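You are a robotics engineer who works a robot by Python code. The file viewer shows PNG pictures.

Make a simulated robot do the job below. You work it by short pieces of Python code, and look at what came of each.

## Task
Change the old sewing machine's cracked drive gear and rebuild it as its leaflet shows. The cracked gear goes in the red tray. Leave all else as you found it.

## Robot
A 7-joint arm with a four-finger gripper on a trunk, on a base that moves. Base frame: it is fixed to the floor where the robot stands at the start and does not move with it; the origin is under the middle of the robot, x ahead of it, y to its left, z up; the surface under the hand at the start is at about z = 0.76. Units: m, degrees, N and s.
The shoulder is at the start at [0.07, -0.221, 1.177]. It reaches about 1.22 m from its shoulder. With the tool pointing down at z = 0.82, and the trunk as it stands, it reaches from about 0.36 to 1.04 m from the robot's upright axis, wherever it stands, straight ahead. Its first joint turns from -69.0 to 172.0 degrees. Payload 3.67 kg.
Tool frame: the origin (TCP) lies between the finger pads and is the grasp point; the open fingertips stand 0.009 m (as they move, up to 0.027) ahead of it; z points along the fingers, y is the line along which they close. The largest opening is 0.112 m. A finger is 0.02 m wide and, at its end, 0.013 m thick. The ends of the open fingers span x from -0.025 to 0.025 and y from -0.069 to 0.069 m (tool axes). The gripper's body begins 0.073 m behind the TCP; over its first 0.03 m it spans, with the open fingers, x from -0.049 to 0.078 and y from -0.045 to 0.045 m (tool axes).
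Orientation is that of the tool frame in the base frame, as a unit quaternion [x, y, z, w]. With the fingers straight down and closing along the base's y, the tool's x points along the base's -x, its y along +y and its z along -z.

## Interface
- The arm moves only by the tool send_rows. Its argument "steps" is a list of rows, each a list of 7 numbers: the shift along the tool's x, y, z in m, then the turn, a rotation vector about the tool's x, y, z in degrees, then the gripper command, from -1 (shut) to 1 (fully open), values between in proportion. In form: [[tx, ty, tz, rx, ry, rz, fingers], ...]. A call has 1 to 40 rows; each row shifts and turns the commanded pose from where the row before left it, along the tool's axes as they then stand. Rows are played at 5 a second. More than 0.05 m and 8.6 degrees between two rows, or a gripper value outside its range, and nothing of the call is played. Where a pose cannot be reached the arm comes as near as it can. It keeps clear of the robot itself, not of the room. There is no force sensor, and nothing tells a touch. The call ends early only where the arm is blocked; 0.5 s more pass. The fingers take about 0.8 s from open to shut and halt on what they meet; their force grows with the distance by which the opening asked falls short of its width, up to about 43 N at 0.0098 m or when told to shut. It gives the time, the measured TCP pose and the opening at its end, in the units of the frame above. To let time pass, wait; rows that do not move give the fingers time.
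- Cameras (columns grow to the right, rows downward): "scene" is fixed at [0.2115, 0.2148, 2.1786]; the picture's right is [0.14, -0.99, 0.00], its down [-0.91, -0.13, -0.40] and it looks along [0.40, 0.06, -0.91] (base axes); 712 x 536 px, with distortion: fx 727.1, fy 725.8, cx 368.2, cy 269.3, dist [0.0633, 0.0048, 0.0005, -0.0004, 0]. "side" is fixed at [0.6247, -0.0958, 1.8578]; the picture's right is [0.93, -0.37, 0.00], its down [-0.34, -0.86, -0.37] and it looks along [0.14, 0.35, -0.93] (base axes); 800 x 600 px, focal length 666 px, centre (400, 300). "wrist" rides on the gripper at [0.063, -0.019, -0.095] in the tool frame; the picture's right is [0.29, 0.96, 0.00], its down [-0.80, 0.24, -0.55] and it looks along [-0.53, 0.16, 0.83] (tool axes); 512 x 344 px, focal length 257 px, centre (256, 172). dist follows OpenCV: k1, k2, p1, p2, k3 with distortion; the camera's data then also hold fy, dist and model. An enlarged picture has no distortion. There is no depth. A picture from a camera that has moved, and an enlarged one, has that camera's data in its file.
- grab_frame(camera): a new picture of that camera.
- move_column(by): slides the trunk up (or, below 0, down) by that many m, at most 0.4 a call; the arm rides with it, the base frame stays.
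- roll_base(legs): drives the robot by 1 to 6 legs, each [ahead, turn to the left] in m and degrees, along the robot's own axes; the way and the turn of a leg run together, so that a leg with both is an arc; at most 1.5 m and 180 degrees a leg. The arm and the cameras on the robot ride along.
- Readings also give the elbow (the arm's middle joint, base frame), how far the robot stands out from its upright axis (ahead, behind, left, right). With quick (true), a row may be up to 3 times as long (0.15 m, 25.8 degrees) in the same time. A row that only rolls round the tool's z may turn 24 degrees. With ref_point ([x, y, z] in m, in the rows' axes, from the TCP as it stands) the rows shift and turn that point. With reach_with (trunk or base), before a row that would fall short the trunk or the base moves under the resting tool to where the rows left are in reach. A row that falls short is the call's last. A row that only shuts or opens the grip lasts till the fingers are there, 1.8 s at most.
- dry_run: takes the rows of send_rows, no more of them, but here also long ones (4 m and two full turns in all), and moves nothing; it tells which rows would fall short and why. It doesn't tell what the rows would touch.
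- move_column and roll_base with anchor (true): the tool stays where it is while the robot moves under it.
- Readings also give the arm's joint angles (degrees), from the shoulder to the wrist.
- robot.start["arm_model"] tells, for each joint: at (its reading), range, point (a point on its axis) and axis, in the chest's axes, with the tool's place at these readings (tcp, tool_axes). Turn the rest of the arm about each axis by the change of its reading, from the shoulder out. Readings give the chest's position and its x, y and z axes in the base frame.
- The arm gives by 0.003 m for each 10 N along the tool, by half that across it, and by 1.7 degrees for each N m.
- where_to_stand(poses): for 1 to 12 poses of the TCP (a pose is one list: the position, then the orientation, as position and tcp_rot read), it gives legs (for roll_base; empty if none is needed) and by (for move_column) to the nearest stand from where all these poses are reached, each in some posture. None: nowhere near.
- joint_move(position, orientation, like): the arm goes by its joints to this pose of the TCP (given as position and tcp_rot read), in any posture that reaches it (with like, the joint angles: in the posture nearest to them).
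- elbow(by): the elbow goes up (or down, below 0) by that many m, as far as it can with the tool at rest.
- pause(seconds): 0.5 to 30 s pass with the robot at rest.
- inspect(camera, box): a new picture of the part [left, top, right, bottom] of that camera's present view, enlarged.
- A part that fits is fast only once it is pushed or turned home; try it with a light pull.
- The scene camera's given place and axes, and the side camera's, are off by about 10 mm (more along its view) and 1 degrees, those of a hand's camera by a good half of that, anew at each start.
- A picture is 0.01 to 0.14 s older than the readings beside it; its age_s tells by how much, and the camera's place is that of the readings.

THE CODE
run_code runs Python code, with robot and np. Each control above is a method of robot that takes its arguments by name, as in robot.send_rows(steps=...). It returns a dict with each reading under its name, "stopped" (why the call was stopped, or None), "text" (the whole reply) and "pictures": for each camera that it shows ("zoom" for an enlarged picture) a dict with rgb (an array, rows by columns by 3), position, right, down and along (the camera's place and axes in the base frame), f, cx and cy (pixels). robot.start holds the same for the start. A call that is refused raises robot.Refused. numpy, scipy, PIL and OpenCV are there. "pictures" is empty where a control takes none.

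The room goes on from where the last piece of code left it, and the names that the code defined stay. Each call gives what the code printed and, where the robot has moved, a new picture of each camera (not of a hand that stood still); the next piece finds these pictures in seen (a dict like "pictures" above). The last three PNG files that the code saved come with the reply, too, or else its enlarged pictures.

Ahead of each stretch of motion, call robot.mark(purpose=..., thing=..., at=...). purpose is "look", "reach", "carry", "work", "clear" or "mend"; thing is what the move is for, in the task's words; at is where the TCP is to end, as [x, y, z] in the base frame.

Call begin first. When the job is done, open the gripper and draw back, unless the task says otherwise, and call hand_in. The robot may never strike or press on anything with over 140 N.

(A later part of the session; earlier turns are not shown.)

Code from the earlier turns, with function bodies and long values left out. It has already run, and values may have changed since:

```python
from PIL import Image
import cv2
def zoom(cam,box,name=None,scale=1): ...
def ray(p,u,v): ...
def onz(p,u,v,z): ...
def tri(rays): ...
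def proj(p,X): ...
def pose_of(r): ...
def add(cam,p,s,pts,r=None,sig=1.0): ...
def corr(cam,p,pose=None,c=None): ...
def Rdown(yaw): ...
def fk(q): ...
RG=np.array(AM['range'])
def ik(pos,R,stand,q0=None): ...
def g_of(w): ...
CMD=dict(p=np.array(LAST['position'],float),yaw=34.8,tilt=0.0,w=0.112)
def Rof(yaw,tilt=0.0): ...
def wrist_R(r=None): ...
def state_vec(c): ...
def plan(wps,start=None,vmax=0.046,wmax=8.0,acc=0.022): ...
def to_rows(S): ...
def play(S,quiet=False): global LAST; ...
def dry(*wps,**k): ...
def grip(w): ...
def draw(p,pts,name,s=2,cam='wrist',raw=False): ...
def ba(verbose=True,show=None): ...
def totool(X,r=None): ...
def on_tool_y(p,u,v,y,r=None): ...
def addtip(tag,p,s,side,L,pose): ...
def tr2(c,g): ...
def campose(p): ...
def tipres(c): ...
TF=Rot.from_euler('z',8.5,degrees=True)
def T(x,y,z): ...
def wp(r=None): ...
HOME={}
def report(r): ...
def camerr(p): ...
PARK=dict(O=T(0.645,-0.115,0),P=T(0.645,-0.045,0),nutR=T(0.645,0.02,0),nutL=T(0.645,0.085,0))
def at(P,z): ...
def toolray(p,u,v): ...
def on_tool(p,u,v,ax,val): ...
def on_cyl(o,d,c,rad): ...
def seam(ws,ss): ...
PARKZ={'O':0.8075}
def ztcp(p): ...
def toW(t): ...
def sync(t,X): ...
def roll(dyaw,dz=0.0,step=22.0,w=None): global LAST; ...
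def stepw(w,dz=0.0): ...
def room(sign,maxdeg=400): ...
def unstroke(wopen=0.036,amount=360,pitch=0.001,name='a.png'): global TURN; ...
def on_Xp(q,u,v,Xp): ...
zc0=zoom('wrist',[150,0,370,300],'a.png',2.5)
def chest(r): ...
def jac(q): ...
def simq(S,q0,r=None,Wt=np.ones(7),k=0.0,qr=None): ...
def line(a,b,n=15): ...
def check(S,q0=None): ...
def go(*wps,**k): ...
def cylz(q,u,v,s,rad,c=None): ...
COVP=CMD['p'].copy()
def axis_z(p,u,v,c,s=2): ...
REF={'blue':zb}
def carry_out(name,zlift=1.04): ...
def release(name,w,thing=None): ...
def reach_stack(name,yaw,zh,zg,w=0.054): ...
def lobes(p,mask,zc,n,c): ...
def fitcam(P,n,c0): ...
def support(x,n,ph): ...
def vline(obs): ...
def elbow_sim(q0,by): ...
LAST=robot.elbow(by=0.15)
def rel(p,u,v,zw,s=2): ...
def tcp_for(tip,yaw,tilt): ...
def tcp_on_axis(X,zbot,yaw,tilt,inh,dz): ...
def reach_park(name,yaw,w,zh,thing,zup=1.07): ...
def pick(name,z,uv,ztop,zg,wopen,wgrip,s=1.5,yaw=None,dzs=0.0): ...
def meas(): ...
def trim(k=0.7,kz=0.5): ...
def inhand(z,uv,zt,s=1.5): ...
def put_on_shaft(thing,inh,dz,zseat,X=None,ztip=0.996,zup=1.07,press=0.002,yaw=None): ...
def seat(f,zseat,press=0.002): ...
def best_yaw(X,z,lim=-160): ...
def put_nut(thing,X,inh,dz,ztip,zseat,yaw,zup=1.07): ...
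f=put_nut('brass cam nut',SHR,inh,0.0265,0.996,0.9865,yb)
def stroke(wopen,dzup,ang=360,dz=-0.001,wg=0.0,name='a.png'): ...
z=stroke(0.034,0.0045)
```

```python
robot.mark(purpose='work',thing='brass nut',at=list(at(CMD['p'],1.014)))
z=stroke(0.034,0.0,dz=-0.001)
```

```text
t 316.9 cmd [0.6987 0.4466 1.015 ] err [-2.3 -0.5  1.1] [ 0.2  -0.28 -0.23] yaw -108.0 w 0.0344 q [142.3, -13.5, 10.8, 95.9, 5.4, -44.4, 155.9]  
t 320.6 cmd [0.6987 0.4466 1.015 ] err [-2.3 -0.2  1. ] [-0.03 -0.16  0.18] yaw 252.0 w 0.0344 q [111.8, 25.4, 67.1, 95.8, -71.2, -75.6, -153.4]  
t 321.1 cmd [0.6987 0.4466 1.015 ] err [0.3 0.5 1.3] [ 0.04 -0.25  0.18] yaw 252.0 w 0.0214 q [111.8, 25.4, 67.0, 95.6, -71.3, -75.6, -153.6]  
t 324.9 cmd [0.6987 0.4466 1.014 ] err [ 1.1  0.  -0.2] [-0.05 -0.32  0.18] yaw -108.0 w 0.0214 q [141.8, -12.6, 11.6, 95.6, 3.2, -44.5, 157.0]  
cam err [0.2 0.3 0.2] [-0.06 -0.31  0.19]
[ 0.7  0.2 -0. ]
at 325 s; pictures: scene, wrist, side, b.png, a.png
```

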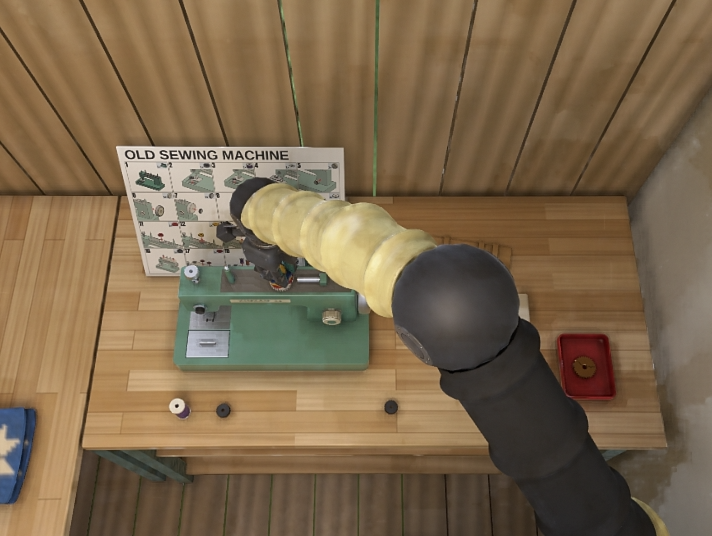

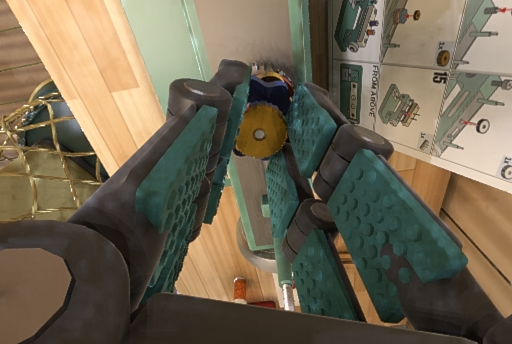

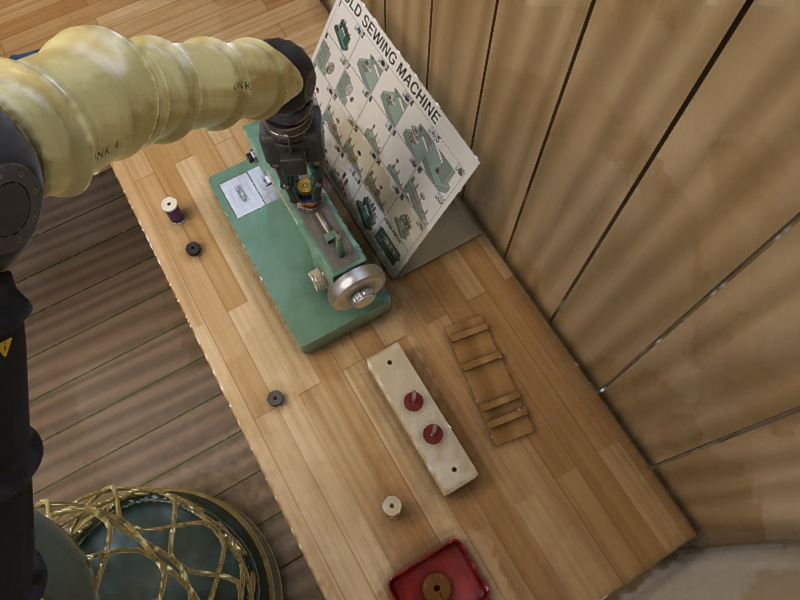

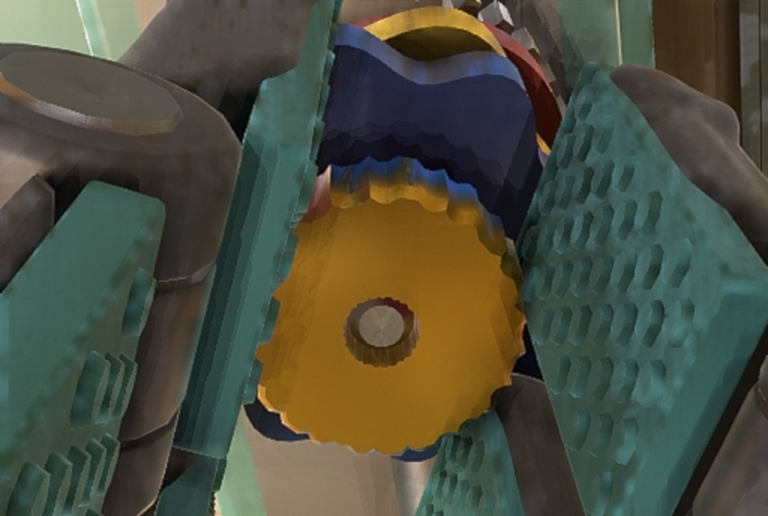

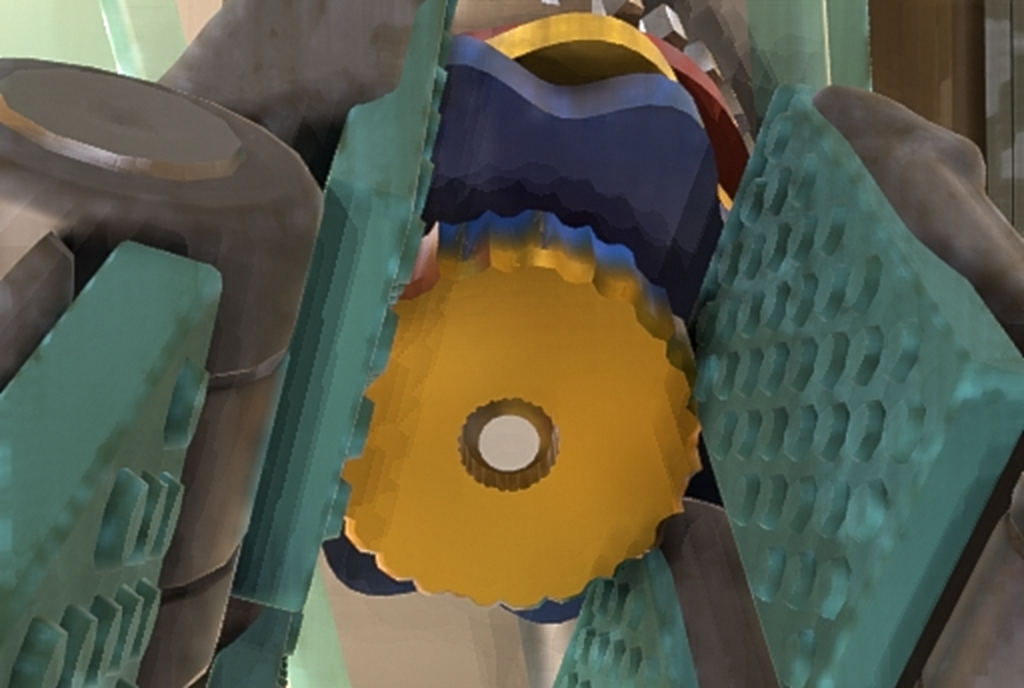

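```python
robot.mark(purpose='work',thing='brass nut',at=list(at(CMD['p'],1.0135)))
stepw(0.034);roll(360,dz=0.0003,step=23.8);grip(0.0)
z0=zoom('wrist',[200,70,320,170],'b.png',2);camerr(z0)
roll(-300,dz=-0.001,step=23.8)
z1=zoom('wrist',[200,70,320,170],'a.png',2);camerr(z1)
```

```text
t 325.8 cmd [0.6987 0.4466 1.014 ] err [-2.9  1.4  2.4] [ 0.02 -0.41  0.02] yaw -108.0 w 0.0343 q [142.0, -12.7, 11.6, 95.8, 3.4, -44.3, 157.2]  
t 329.6 cmd [0.6987 0.4466 1.0143] err [-4.   0.2  0.3] [-0.19 -0.13  0.18] yaw 252.0 w 0.0343 q [111.8, 25.3, 67.1, 95.7, -71.4, -75.9, -153.1]  
t 330.1 cmd [0.6987 0.4466 1.0143] err [-0.7 -0.5 -0.2] [-0.08 -0.48  0.02] yaw 252.0 w 0.0221 q [111.8, 25.3, 67.0, 95.6, -71.6, -75.8, -153.4]  
cam err [ 0.   0.1 -0.5] [-0.15 -0.44  0.04]
t 333.3 cmd [0.6987 0.4466 1.0133] err [-0.1  0.5  0.4] [ 0.21 -0.09  0.35] yaw -48.0 w 0.0218 q [138.0, -0.7, 23.4, 95.7, -21.0, -46.2, 115.4]  
cam err [ 0.6 -0.3 -1. ] [ 0.14 -0.28  0.31]
at 333 s; pictures: scene, wrist, side, b.png, a.png
```

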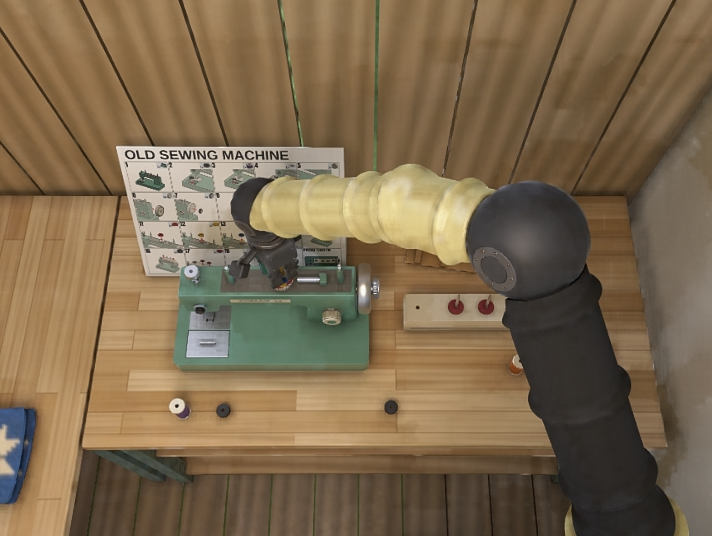

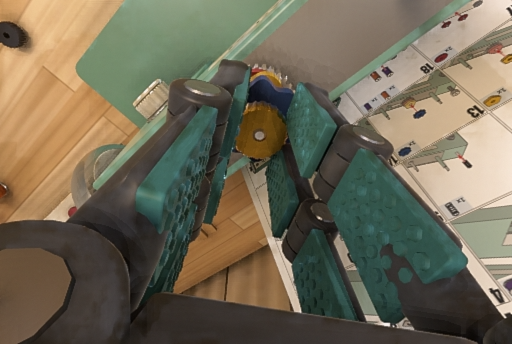

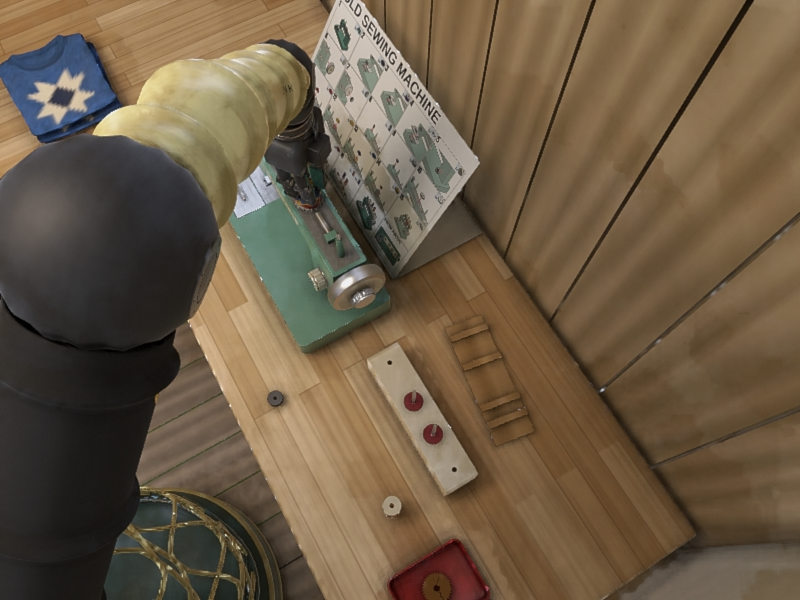

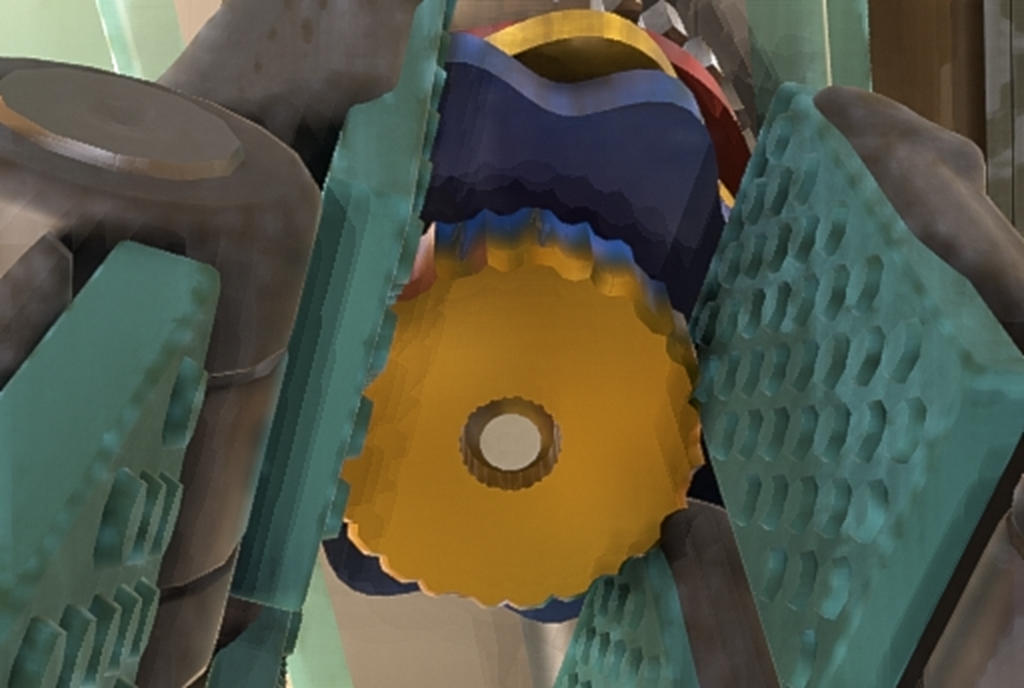

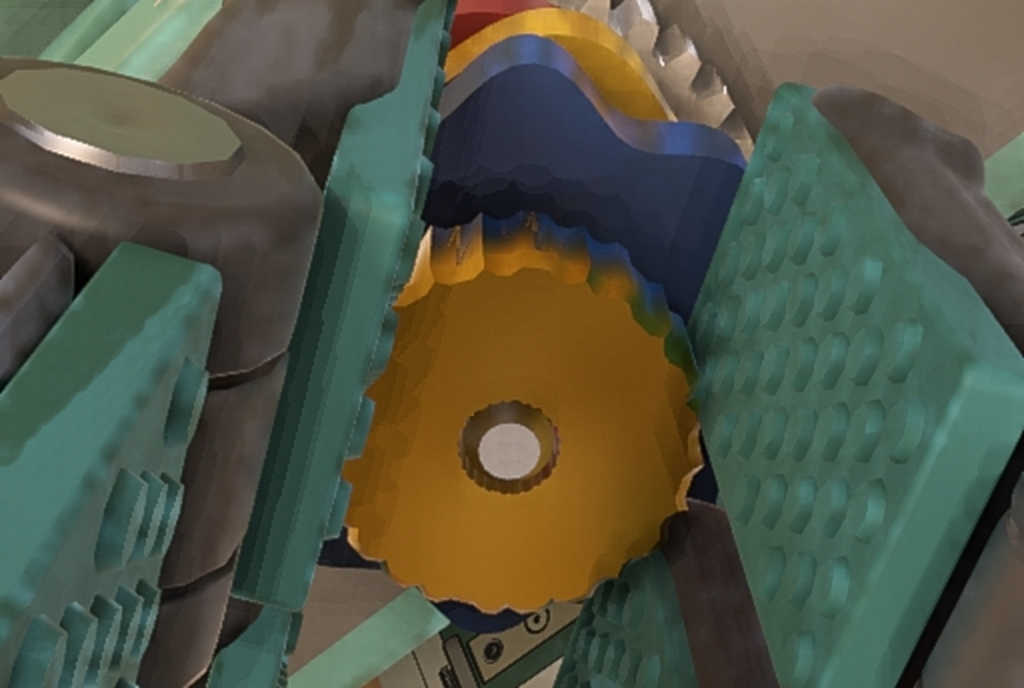

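```python
roll(-45,dz=0,step=15)
z2=zoom('wrist',[200,70,320,170],'a.png',2);camerr(z2)
print([k for k in REF])
```

```text
t 334.4 cmd [0.6987 0.4466 1.0133] err [-0.2  0.6  0.3] [ 0.07 -0.25  0.25] yaw -93.0 w 0.0218 q [140.9, -8.6, 15.4, 95.7, -4.9, -44.3, 148.2]  
cam err [-0.3 -0.7 -0.6] [ 0.13 -0.39  0.29]
['blue', 'blue_parked', 'yellow', 'yellow_parked', 'red', 'red_parked', 'gear', 'new', 'red_held', 'yellow_held', 'blue_held', 'brass_held']
at 334 s; pictures: scene, wrist, side, a.png
```

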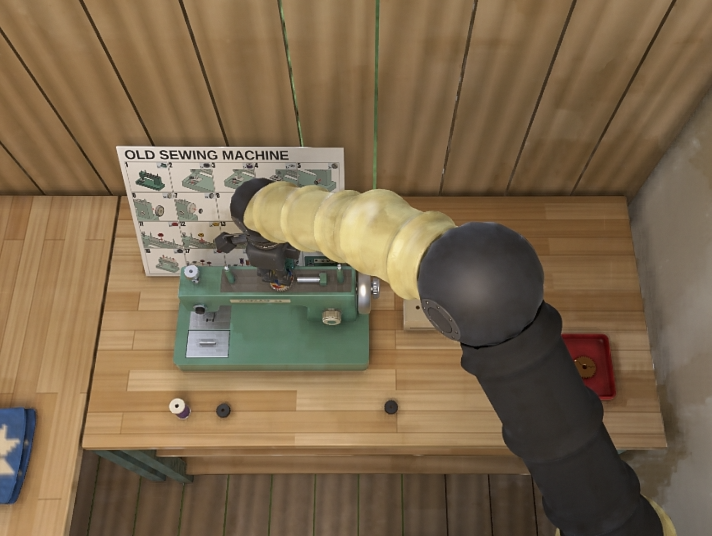

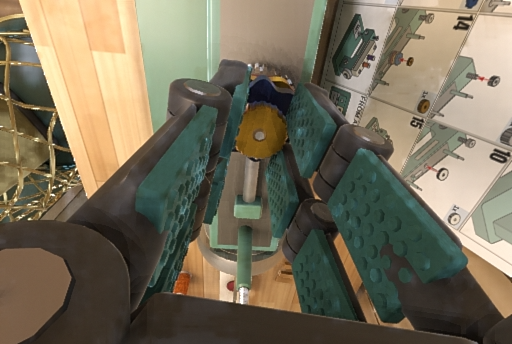

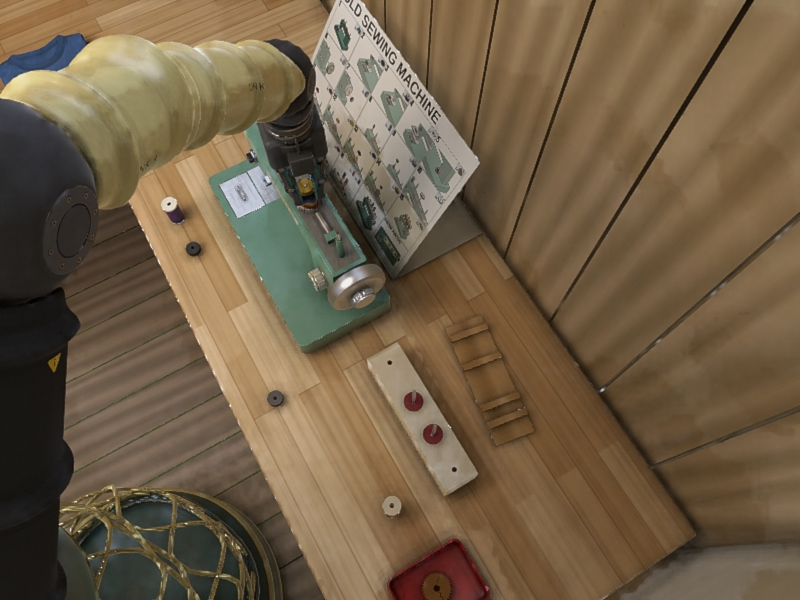

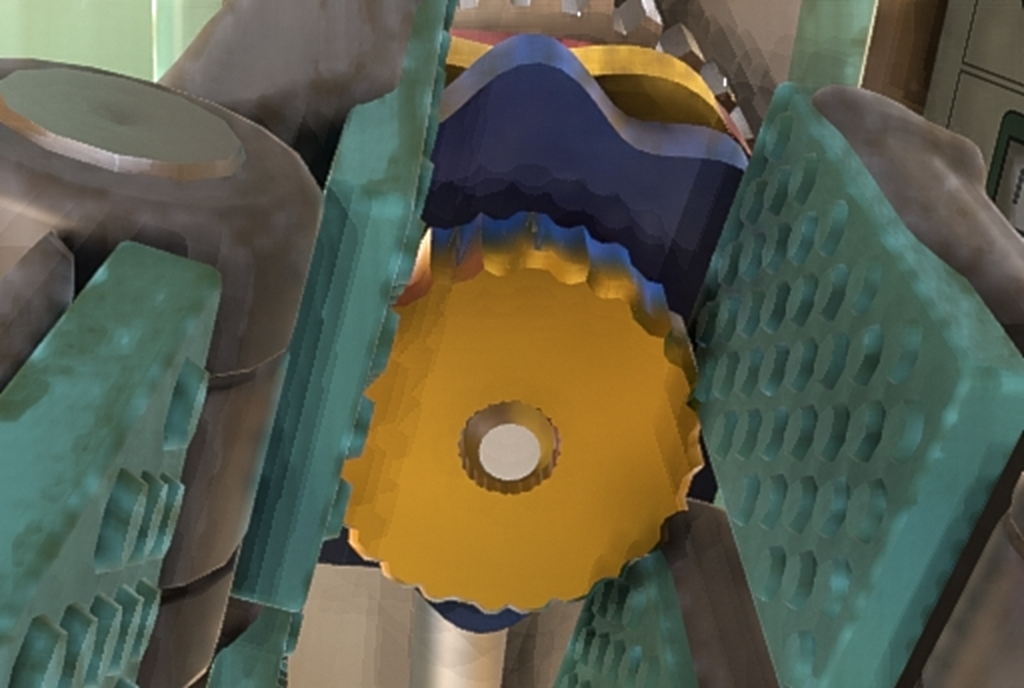

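```python
rm=room(-1);print(rm)
roll(-min(rm,30),dz=0,step=15)
z3=zoom('wrist',[200,70,320,170],'a.png',2);camerr(z3)
```

```text
30
t 335.3 cmd [0.6987 0.4466 1.0133] err [-0.2  0.7  0.2] [-0.04 -0.41  0.39] yaw -123.0 w 0.0218 q [142.1, -14.1, 10.2, 95.7, 6.2, -44.3, 169.7]  
cam err [-0.   0.1 -0.9] [ 0.06 -0.43  0.37]
at 335 s; pictures: scene, wrist, side, a.png
```

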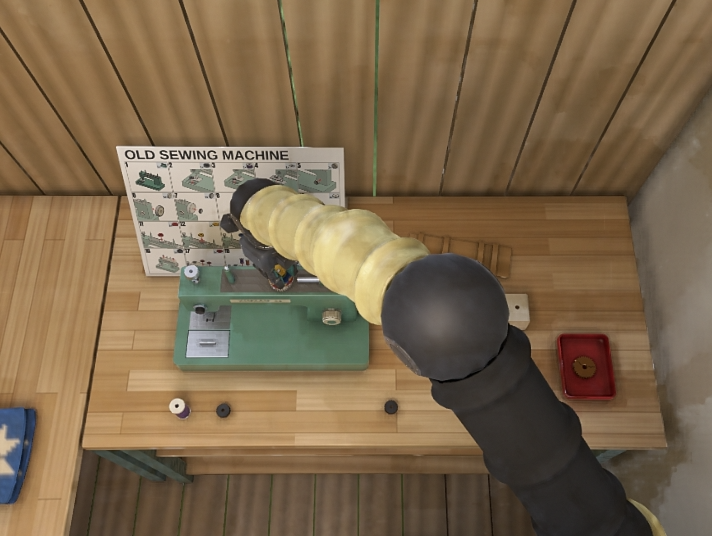

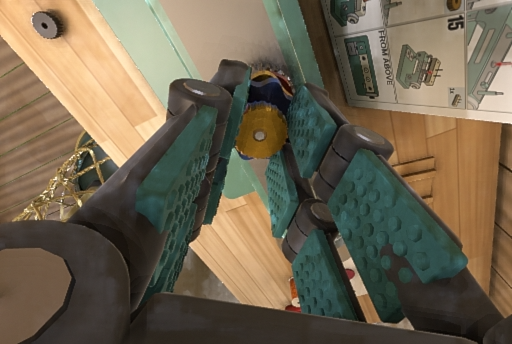

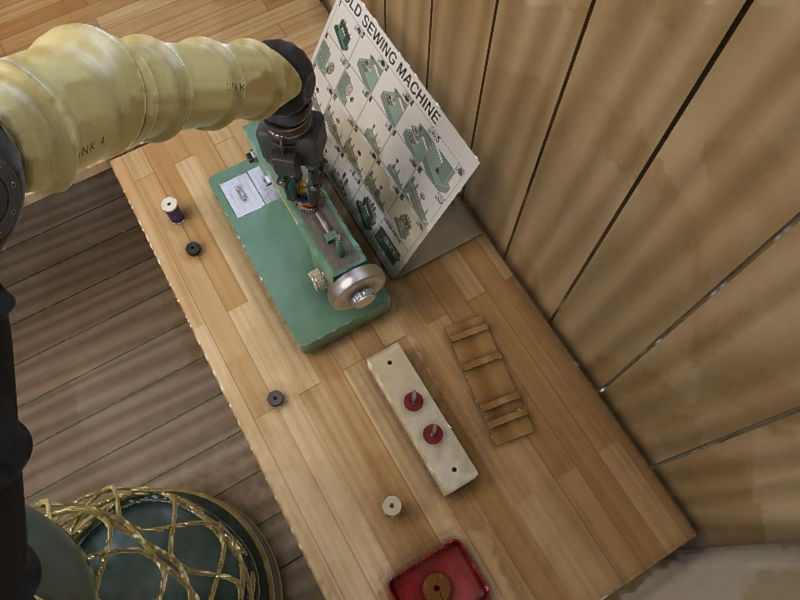

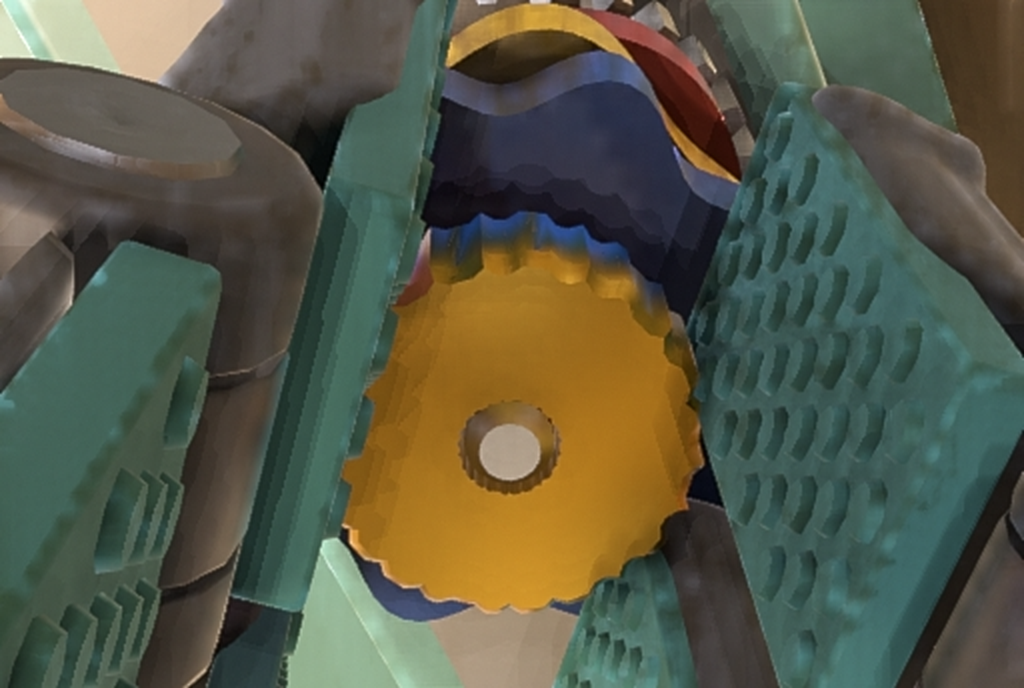

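```python
robot.mark(purpose='work',thing='brass nut',at=list(at(CMD['p'],1.0133)))
stepw(0.034);roll(168,dz=0.0,step=23.8);grip(0.0)
z0=zoom('wrist',[200,70,320,170],'b.png',2);camerr(z0)
roll(-45,dz=0,step=15)
z1=zoom('wrist',[200,70,320,170],'a.png',2);camerr(z1)
```

```text
t 336.0 cmd [0.6987 0.4466 1.0133] err [-1.8 -1.1  1.2] [-0.05  0.1  -0.13] yaw -123.0 w 0.0345 q [142.1, -14.0, 10.2, 95.7, 6.5, -44.7, 169.9]  
t 338.2 cmd [0.6987 0.4466 1.0133] err [-1.1 -0.1  0.6] [ 0.09 -0.21  0.03] yaw 45.0 w 0.0345 q [129.7, 12.9, 40.2, 95.9, -47.1, -56.0, 41.2]  
t 338.8 cmd [0.6987 0.4466 1.0133] err [-0.1  1.1 -0.3] [ 0.07 -0.47  0.39] yaw 45.0 w 0.0223 q [129.5, 13.1, 40.6, 95.7, -47.7, -56.4, 41.3]  
cam err [-0.4 -0.2 -0.3] [ 0.12 -0.49  0.14]
t 340.0 cmd [0.6987 0.4466 1.0133] err [-0.2  1.2 -0.4] [-0.23 -0.46  0.46] yaw 0.0 w 0.0223 q [133.8, 7.1, 32.5, 95.6, -37.0, -51.2, 79.0]  
cam err [ 0.4 -0.6  0.5] [-0.21 -0.57  0.45]
at 340 s; pictures: scene, wrist, side, b.png, a.png
```

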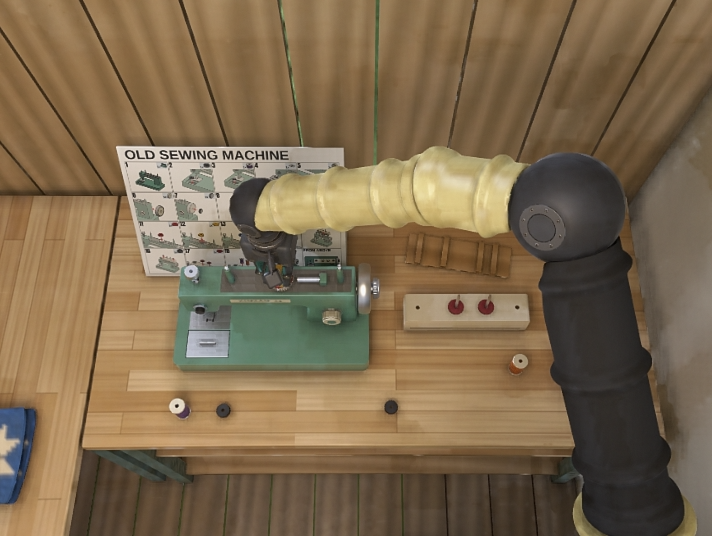

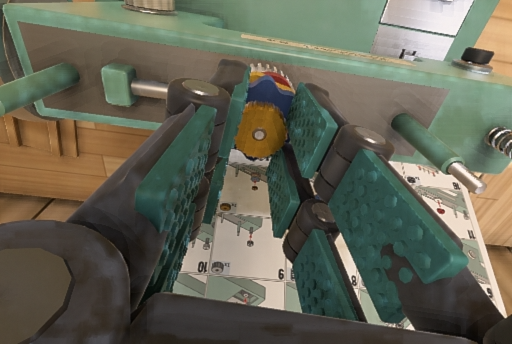

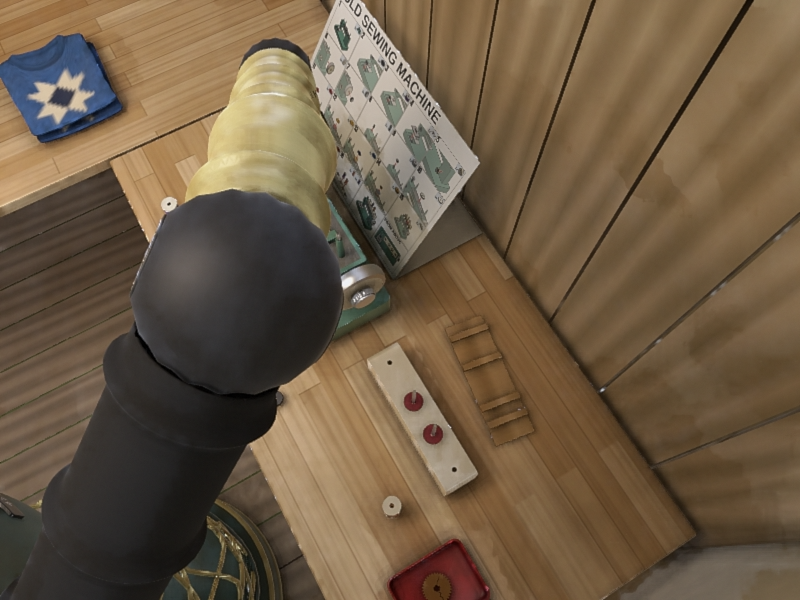

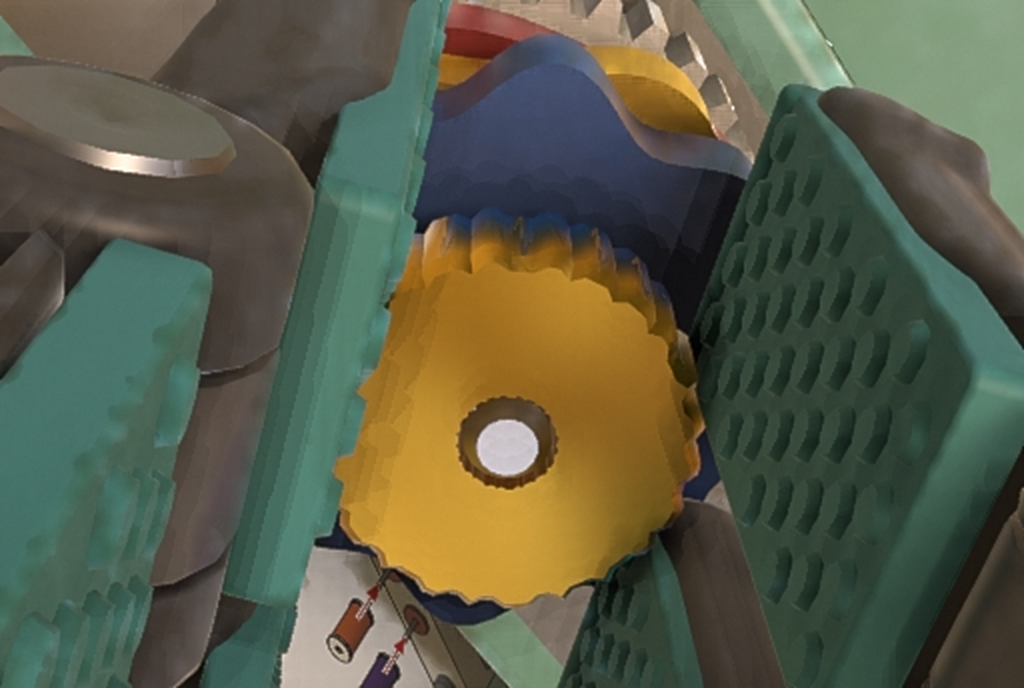

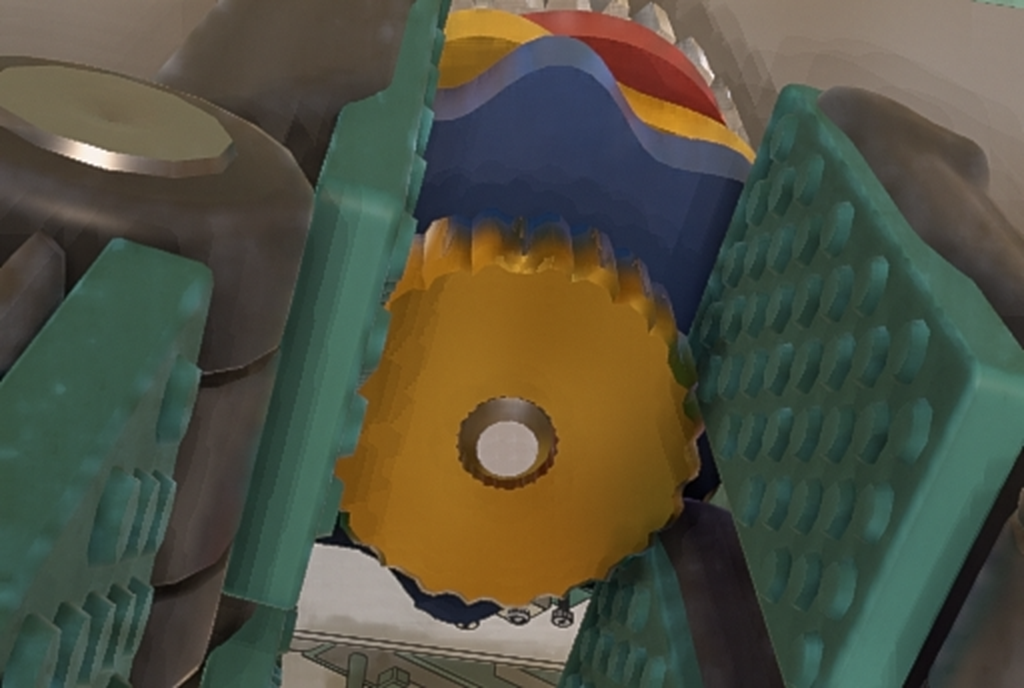

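```python
from scipy import ndimage as ndi
def tipoff(z,c0):
    im=z['rgb'].astype(float)
    s=4
    x0,y0=int(c0[0]/2)-35,int(c0[1]/2)-35
    crop=cv2.resize(z['rgb'][y0:y0+70,x0:x0+70],None,fx=6,fy=6,interpolation=cv2.INTER_CUBIC)
    return crop
cr=[tipoff(z,c) for z,c in [(z2,(509,447)),(z3,(509,447)),(z0,(507,442)),(z1,(507,442))]]
Image.fromarray(np.vstack([np.hstack(cr[:2]),np.hstack(cr[2:])])).save('a.png')
zz=zoom('wrist',[228,95,292,165],'b.png',2)
```

```text
at 340 s; pictures: a.png, b.png
```

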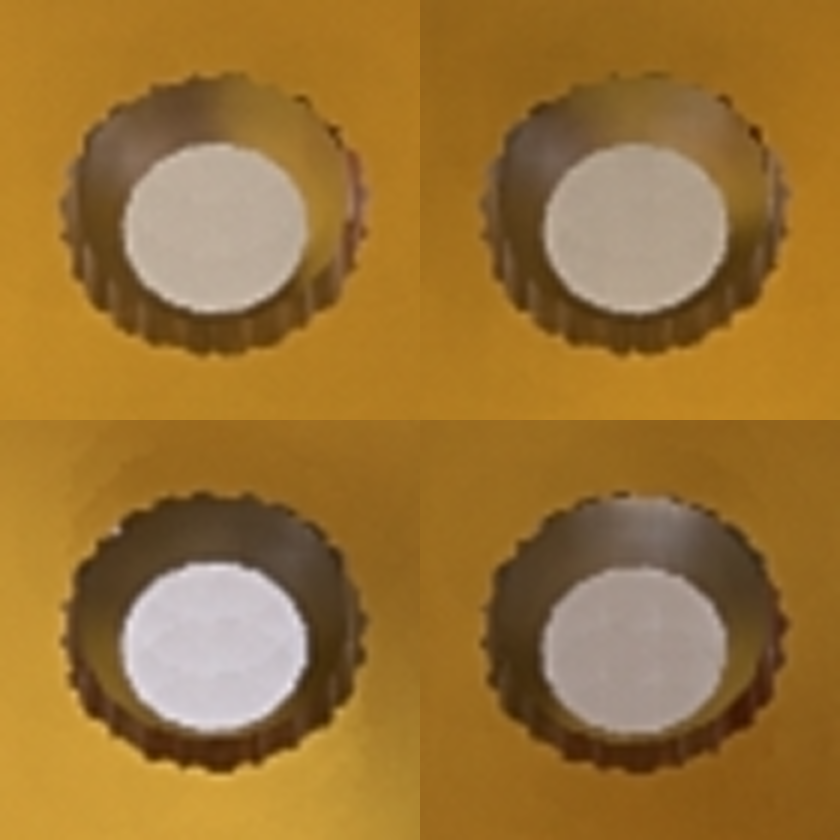

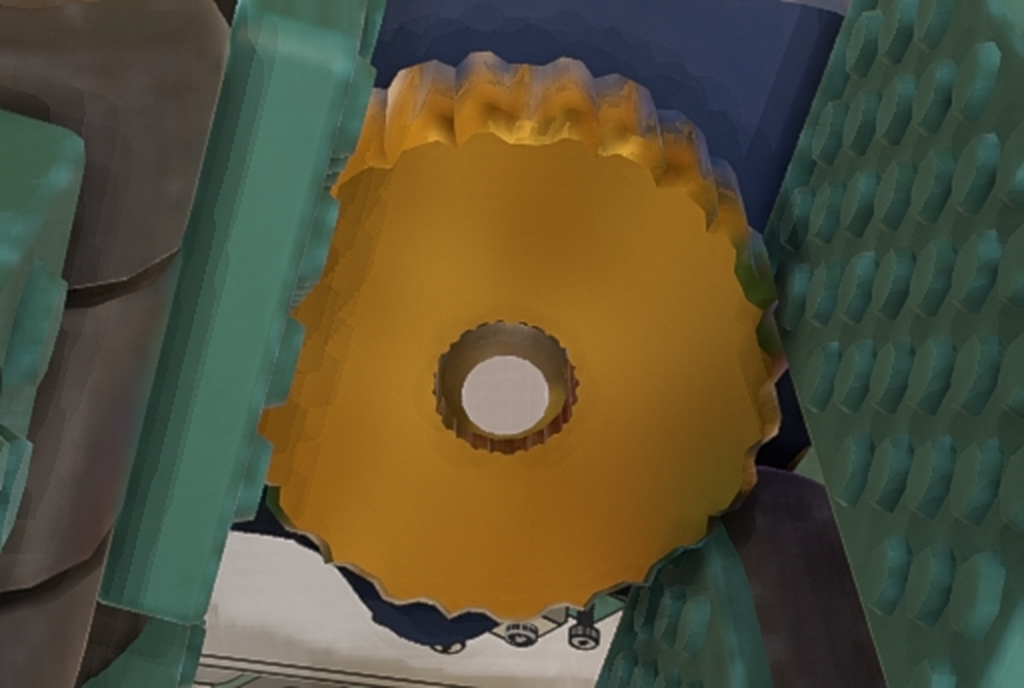

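```python
roll(-37,dz=0,step=15)
z2=zoom('wrist',[200,70,320,170],'a.png',2);camerr(z2)
```

```text
t 341.1 cmd [0.6987 0.4466 1.0133] err [-0.2  1.3 -0.6] [-0.11 -0.33  0.64] yaw -37.0 w 0.0217 q [137.1, 1.2, 25.6, 95.6, -25.2, -47.5, 107.3]  
cam err [-0.1  0.3 -0.4] [-0.13 -0.45  0.68]
at 341 s; pictures: scene, wrist, side, a.png
```

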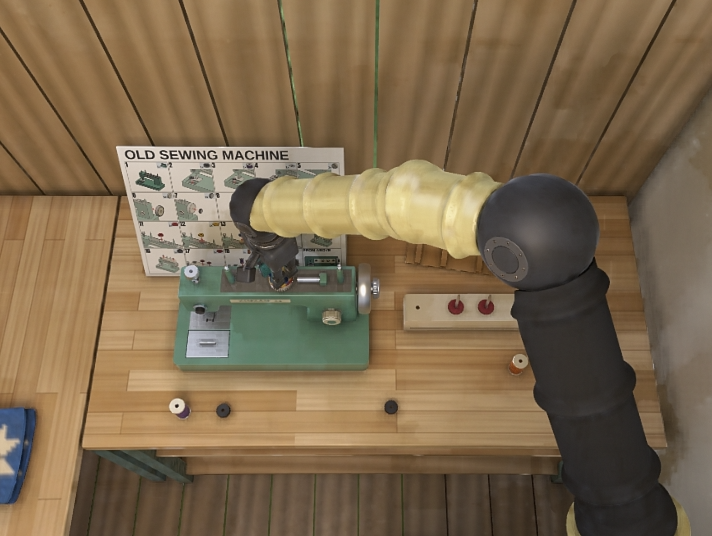

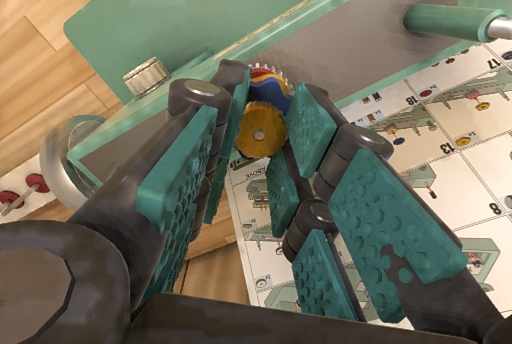

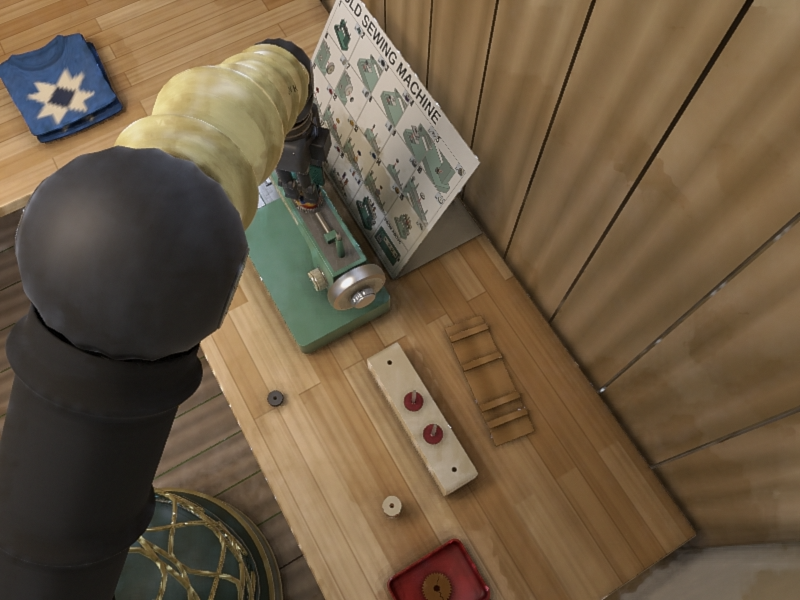

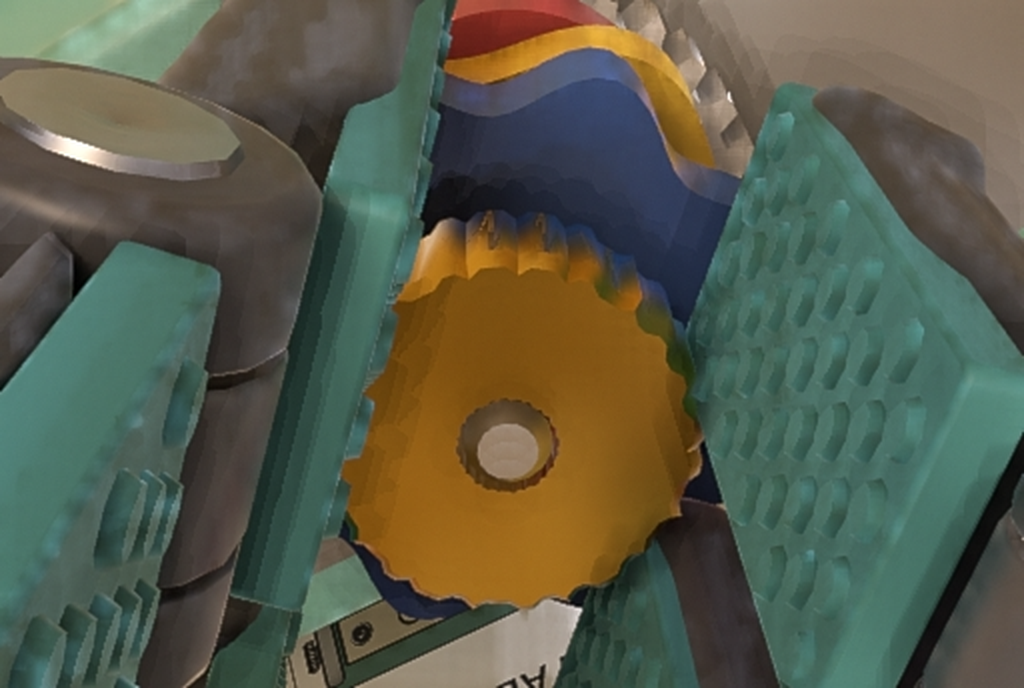

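```python
roll(-20,dz=0,step=10)
z3=zoom('wrist',[200,70,320,170],'a.png',2);camerr(z3)
def unwrap(z,c,r0=140,r1=200):
    # rim profile of the nut top against world angle
    out=[]
    t0=rel(z,c[0],c[1],0.9955)
    return t0
def topview(z,zw,c,half=0.016,n=480):
    t0=rel(z,c[0],c[1],zw)
    cp,cR=campose(z)
    X0=cp+cR.apply(t0)
    g=np.linspace(-half,half,n);gx,gy=np.meshgrid(g,g)
    P=np.stack([X0[0]-gy,X0[1]-gx,np.full_like(gx,X0[2])],-1)-np.array(z['position'])
    a=P@np.array(z['along']);u=z['cx']+z['f']*(P@np.array(z['right']))/a;v=z['cy']+z['f']*(P@np.array(z['down']))/a
    return cv2.remap(z['rgb'],u.astype(np.float32),v.astype(np.float32),cv2.INTER_CUBIC)
ims=[topview(z,0.9955,c) for z,c in [(z0,(507,442)),(z1,(507,442)),(z2,(508,445)),(z3,(508,445))]]
Image.fromarray(np.vstack([np.hstack(ims[:2]),np.hstack(ims[2:])])).save('b.png')
```

```text
t 342.0 cmd [0.6987 0.4466 1.0133] err [-0.2  1.3 -0.5] [ 0.14 -0.47  1.21] yaw -57.0 w 0.0234 q [138.8, -2.2, 21.9, 95.7, -18.3, -45.8, 121.5]  
cam err [0.1 0.2 0.1] [ 0.07 -0.52  1.26]
at 342 s; pictures: scene, wrist, side, a.png, b.png
```

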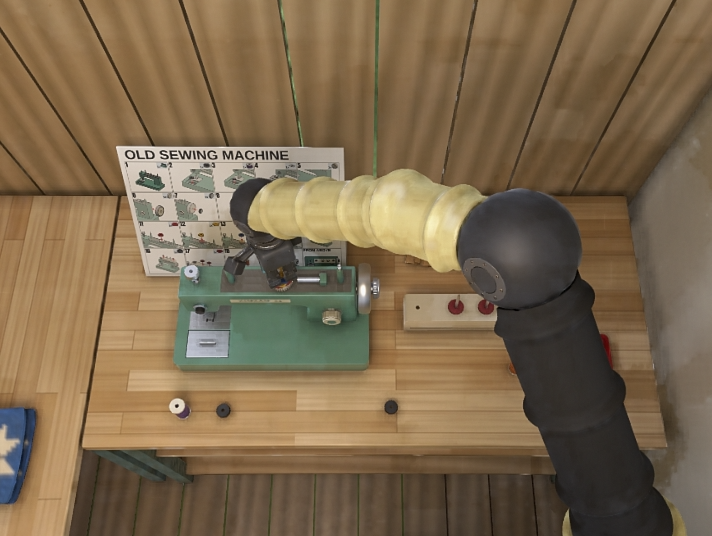

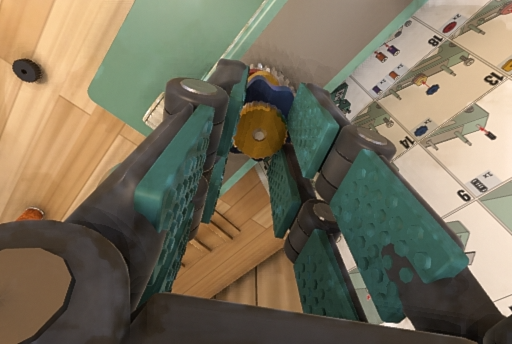

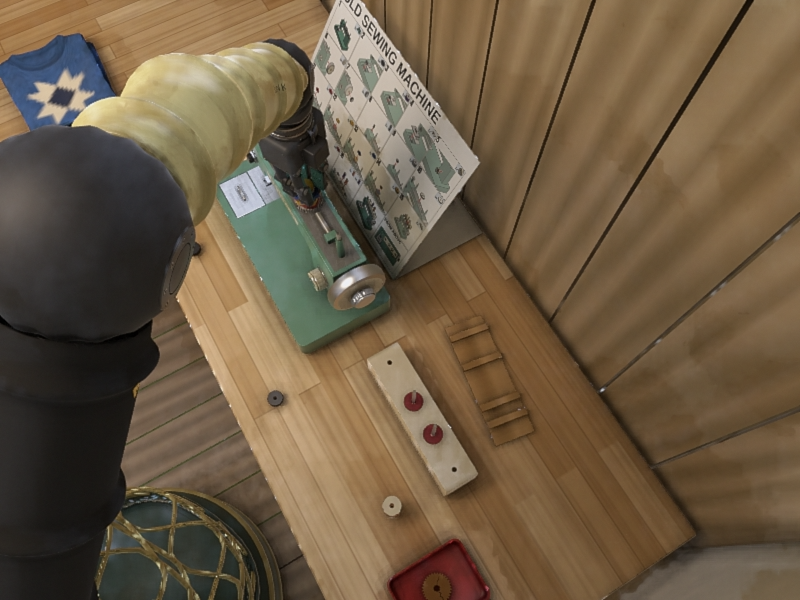

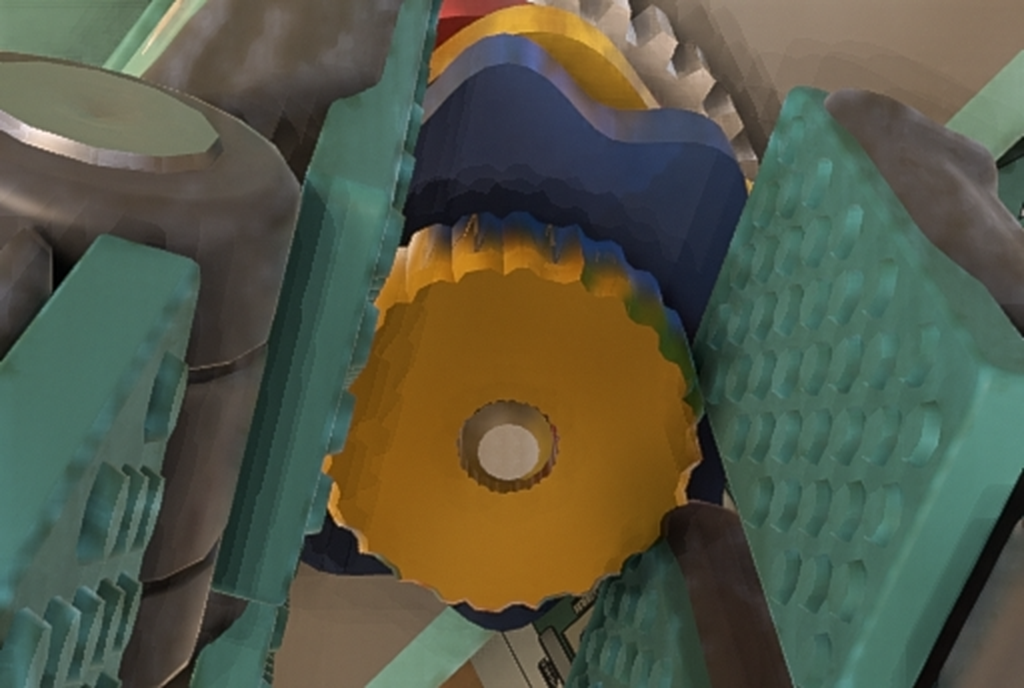

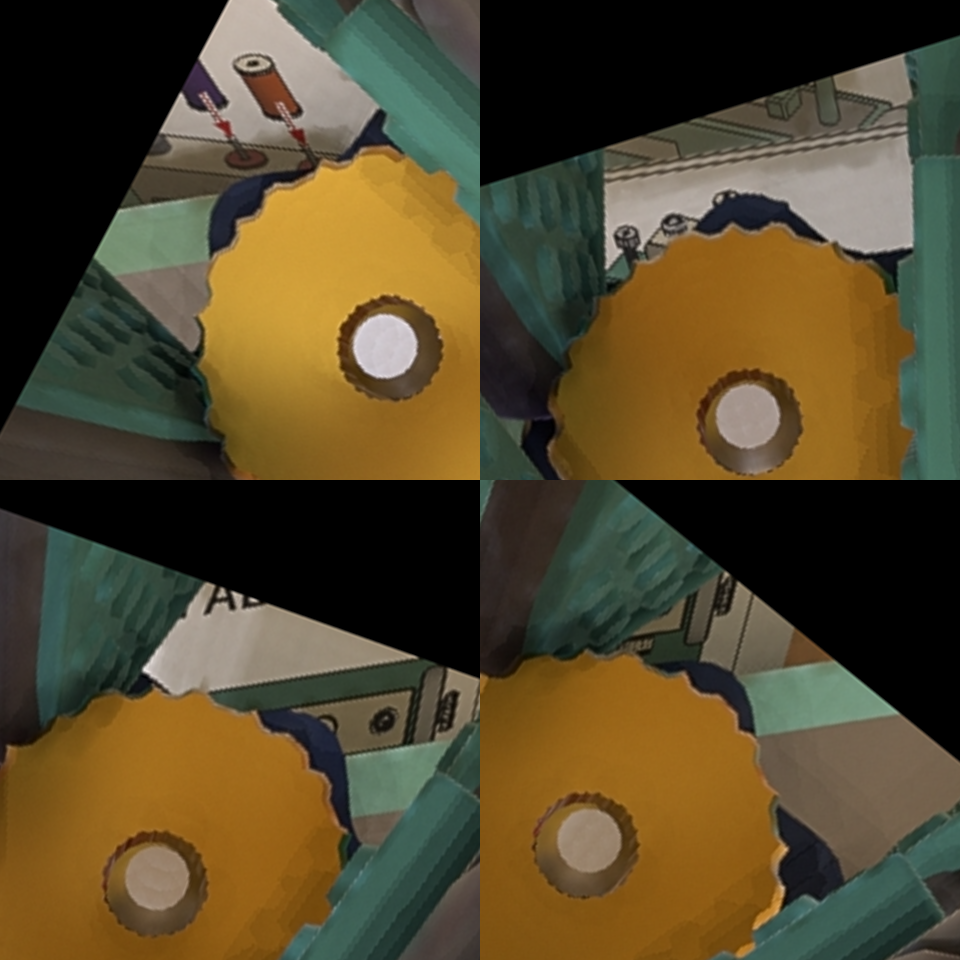

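```python
print(COVP,PARK['cover'],PARKZ)
w0=CMD['w'];CMD['w']=0.034
S=plan([dict(z=1.10,r=0.03),dict(p=at(COVP,1.08),yaw=98.5,w=0.08,r=0.08),dict(p=at(COVP,0.93))])
o=check(S);print(o[::3].round(2));CMD['w']=w0
```

```text
[0.7507 0.0922 0.8184] [0.7497 0.0918 0.    ] {'O': 0.8075, 'P': 0.809, 'nutL': 0.7892, 'nutR': 0.7897, 'cover': 0.8172, 'brass': 0.7895, 'blue': 0.7888, 'yellow': 0.7888, 'red': 0.789}
elbow Y min -0.430 X max 0.625 z min 1.398 q end [138.  53.  26. 122. -76. -58. -13.] |J6| min 46
[[138.52  -2.17  21.8   95.32 -17.69 -46.18 122.2    0.54   0.03   1.54]
 [144.81   8.6   26.26 100.13 -27.03 -53.28  99.08   0.55  -0.07   1.58]
 [145.91  24.71  29.48 109.67 -43.8  -56.46  60.46   0.58  -0.21   1.56]
 [147.59  41.35  31.05 116.79 -57.06 -63.96  17.6    0.59  -0.35   1.5 ]
 [142.65  53.46  27.45 122.44 -72.39 -62.62 -15.5    0.61  -0.43   1.41]]
at 342 s; pictures: none, as the robot has not moved
```

```python
w0=CMD['w'];CMD['w']=0.034
S=plan([dict(z=1.10,r=0.03),dict(p=at(COVP,1.08),yaw=-81.5,w=0.08,r=0.08),dict(p=at(COVP,0.93)),dict(p=at(COVP,0.82)),dict(p=at(COVP,1.10),r=0.08),dict(p=at(HOME['cover'],1.11),r=0.02),dict(p=HOME['cover'])])
o=check(S);print(o[::2].round(2));CMD['w']=w0
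print(LAST['joint angles'],LAST['elbow'],TF.inv().apply(LAST['elbow']))
print(RG)
Image.fromarray(zc0['rgb']).resize((int(zc0['rgb'].shape[1]*2.5),int(zc0['rgb'].shape[0]*2.5)),Image.LANCZOS).save('a.png')
zs=zoom('scene',[390,270,560,350],'b.png',1.5)
```

```text
elbow Y min -0.189 X max 0.624 z min 1.511 q end [140.  -5.  18.  96. -10. -44. 141.] |J6| min 15
[[138.52  -2.17  21.8   95.32 -17.69 -46.18 122.2    0.54   0.03   1.54]
 [147.58   2.98  19.91 100.6  -16.85 -50.5  122.83   0.51  -0.04   1.6 ]
 [156.41  11.52   7.31 115.06 -19.51 -44.03 125.09   0.48  -0.14   1.63]
 [152.49  15.67  -3.87 122.41 -24.04 -30.64 126.39   0.53  -0.17   1.6 ]
 [135.64  13.86  -4.53 120.75 -26.26 -15.09 128.72   0.62  -0.11   1.51]
 [155.39  16.2   -3.44 122.09 -24.05 -34.01 126.46   0.51  -0.18   1.61]
 [157.41   9.9    7.25 113.91 -16.71 -45.67 131.08   0.47  -0.13   1.64]
 [148.96  -0.77  17.23  99.22 -10.45 -51.19 138.1    0.49  -0.01   1.6 ]
 [140.15  -5.49  17.57  96.32 -10.12 -44.48 140.5    0.52   0.05   1.55]]
[138.8, -2.2, 21.9, 95.7, -18.3, -45.8, 121.5] [0.535, 0.1132, 1.5433] [0.5459 0.0329 1.5433]
[[ -66.  170.]
 [ -23.  147.]
 [-147.  147.]
 [   2.  144.]
 [-164.  164.]
 [-115.  115.]
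 [-172.  172.]]
at 342 s; pictures: a.png, b.png
```

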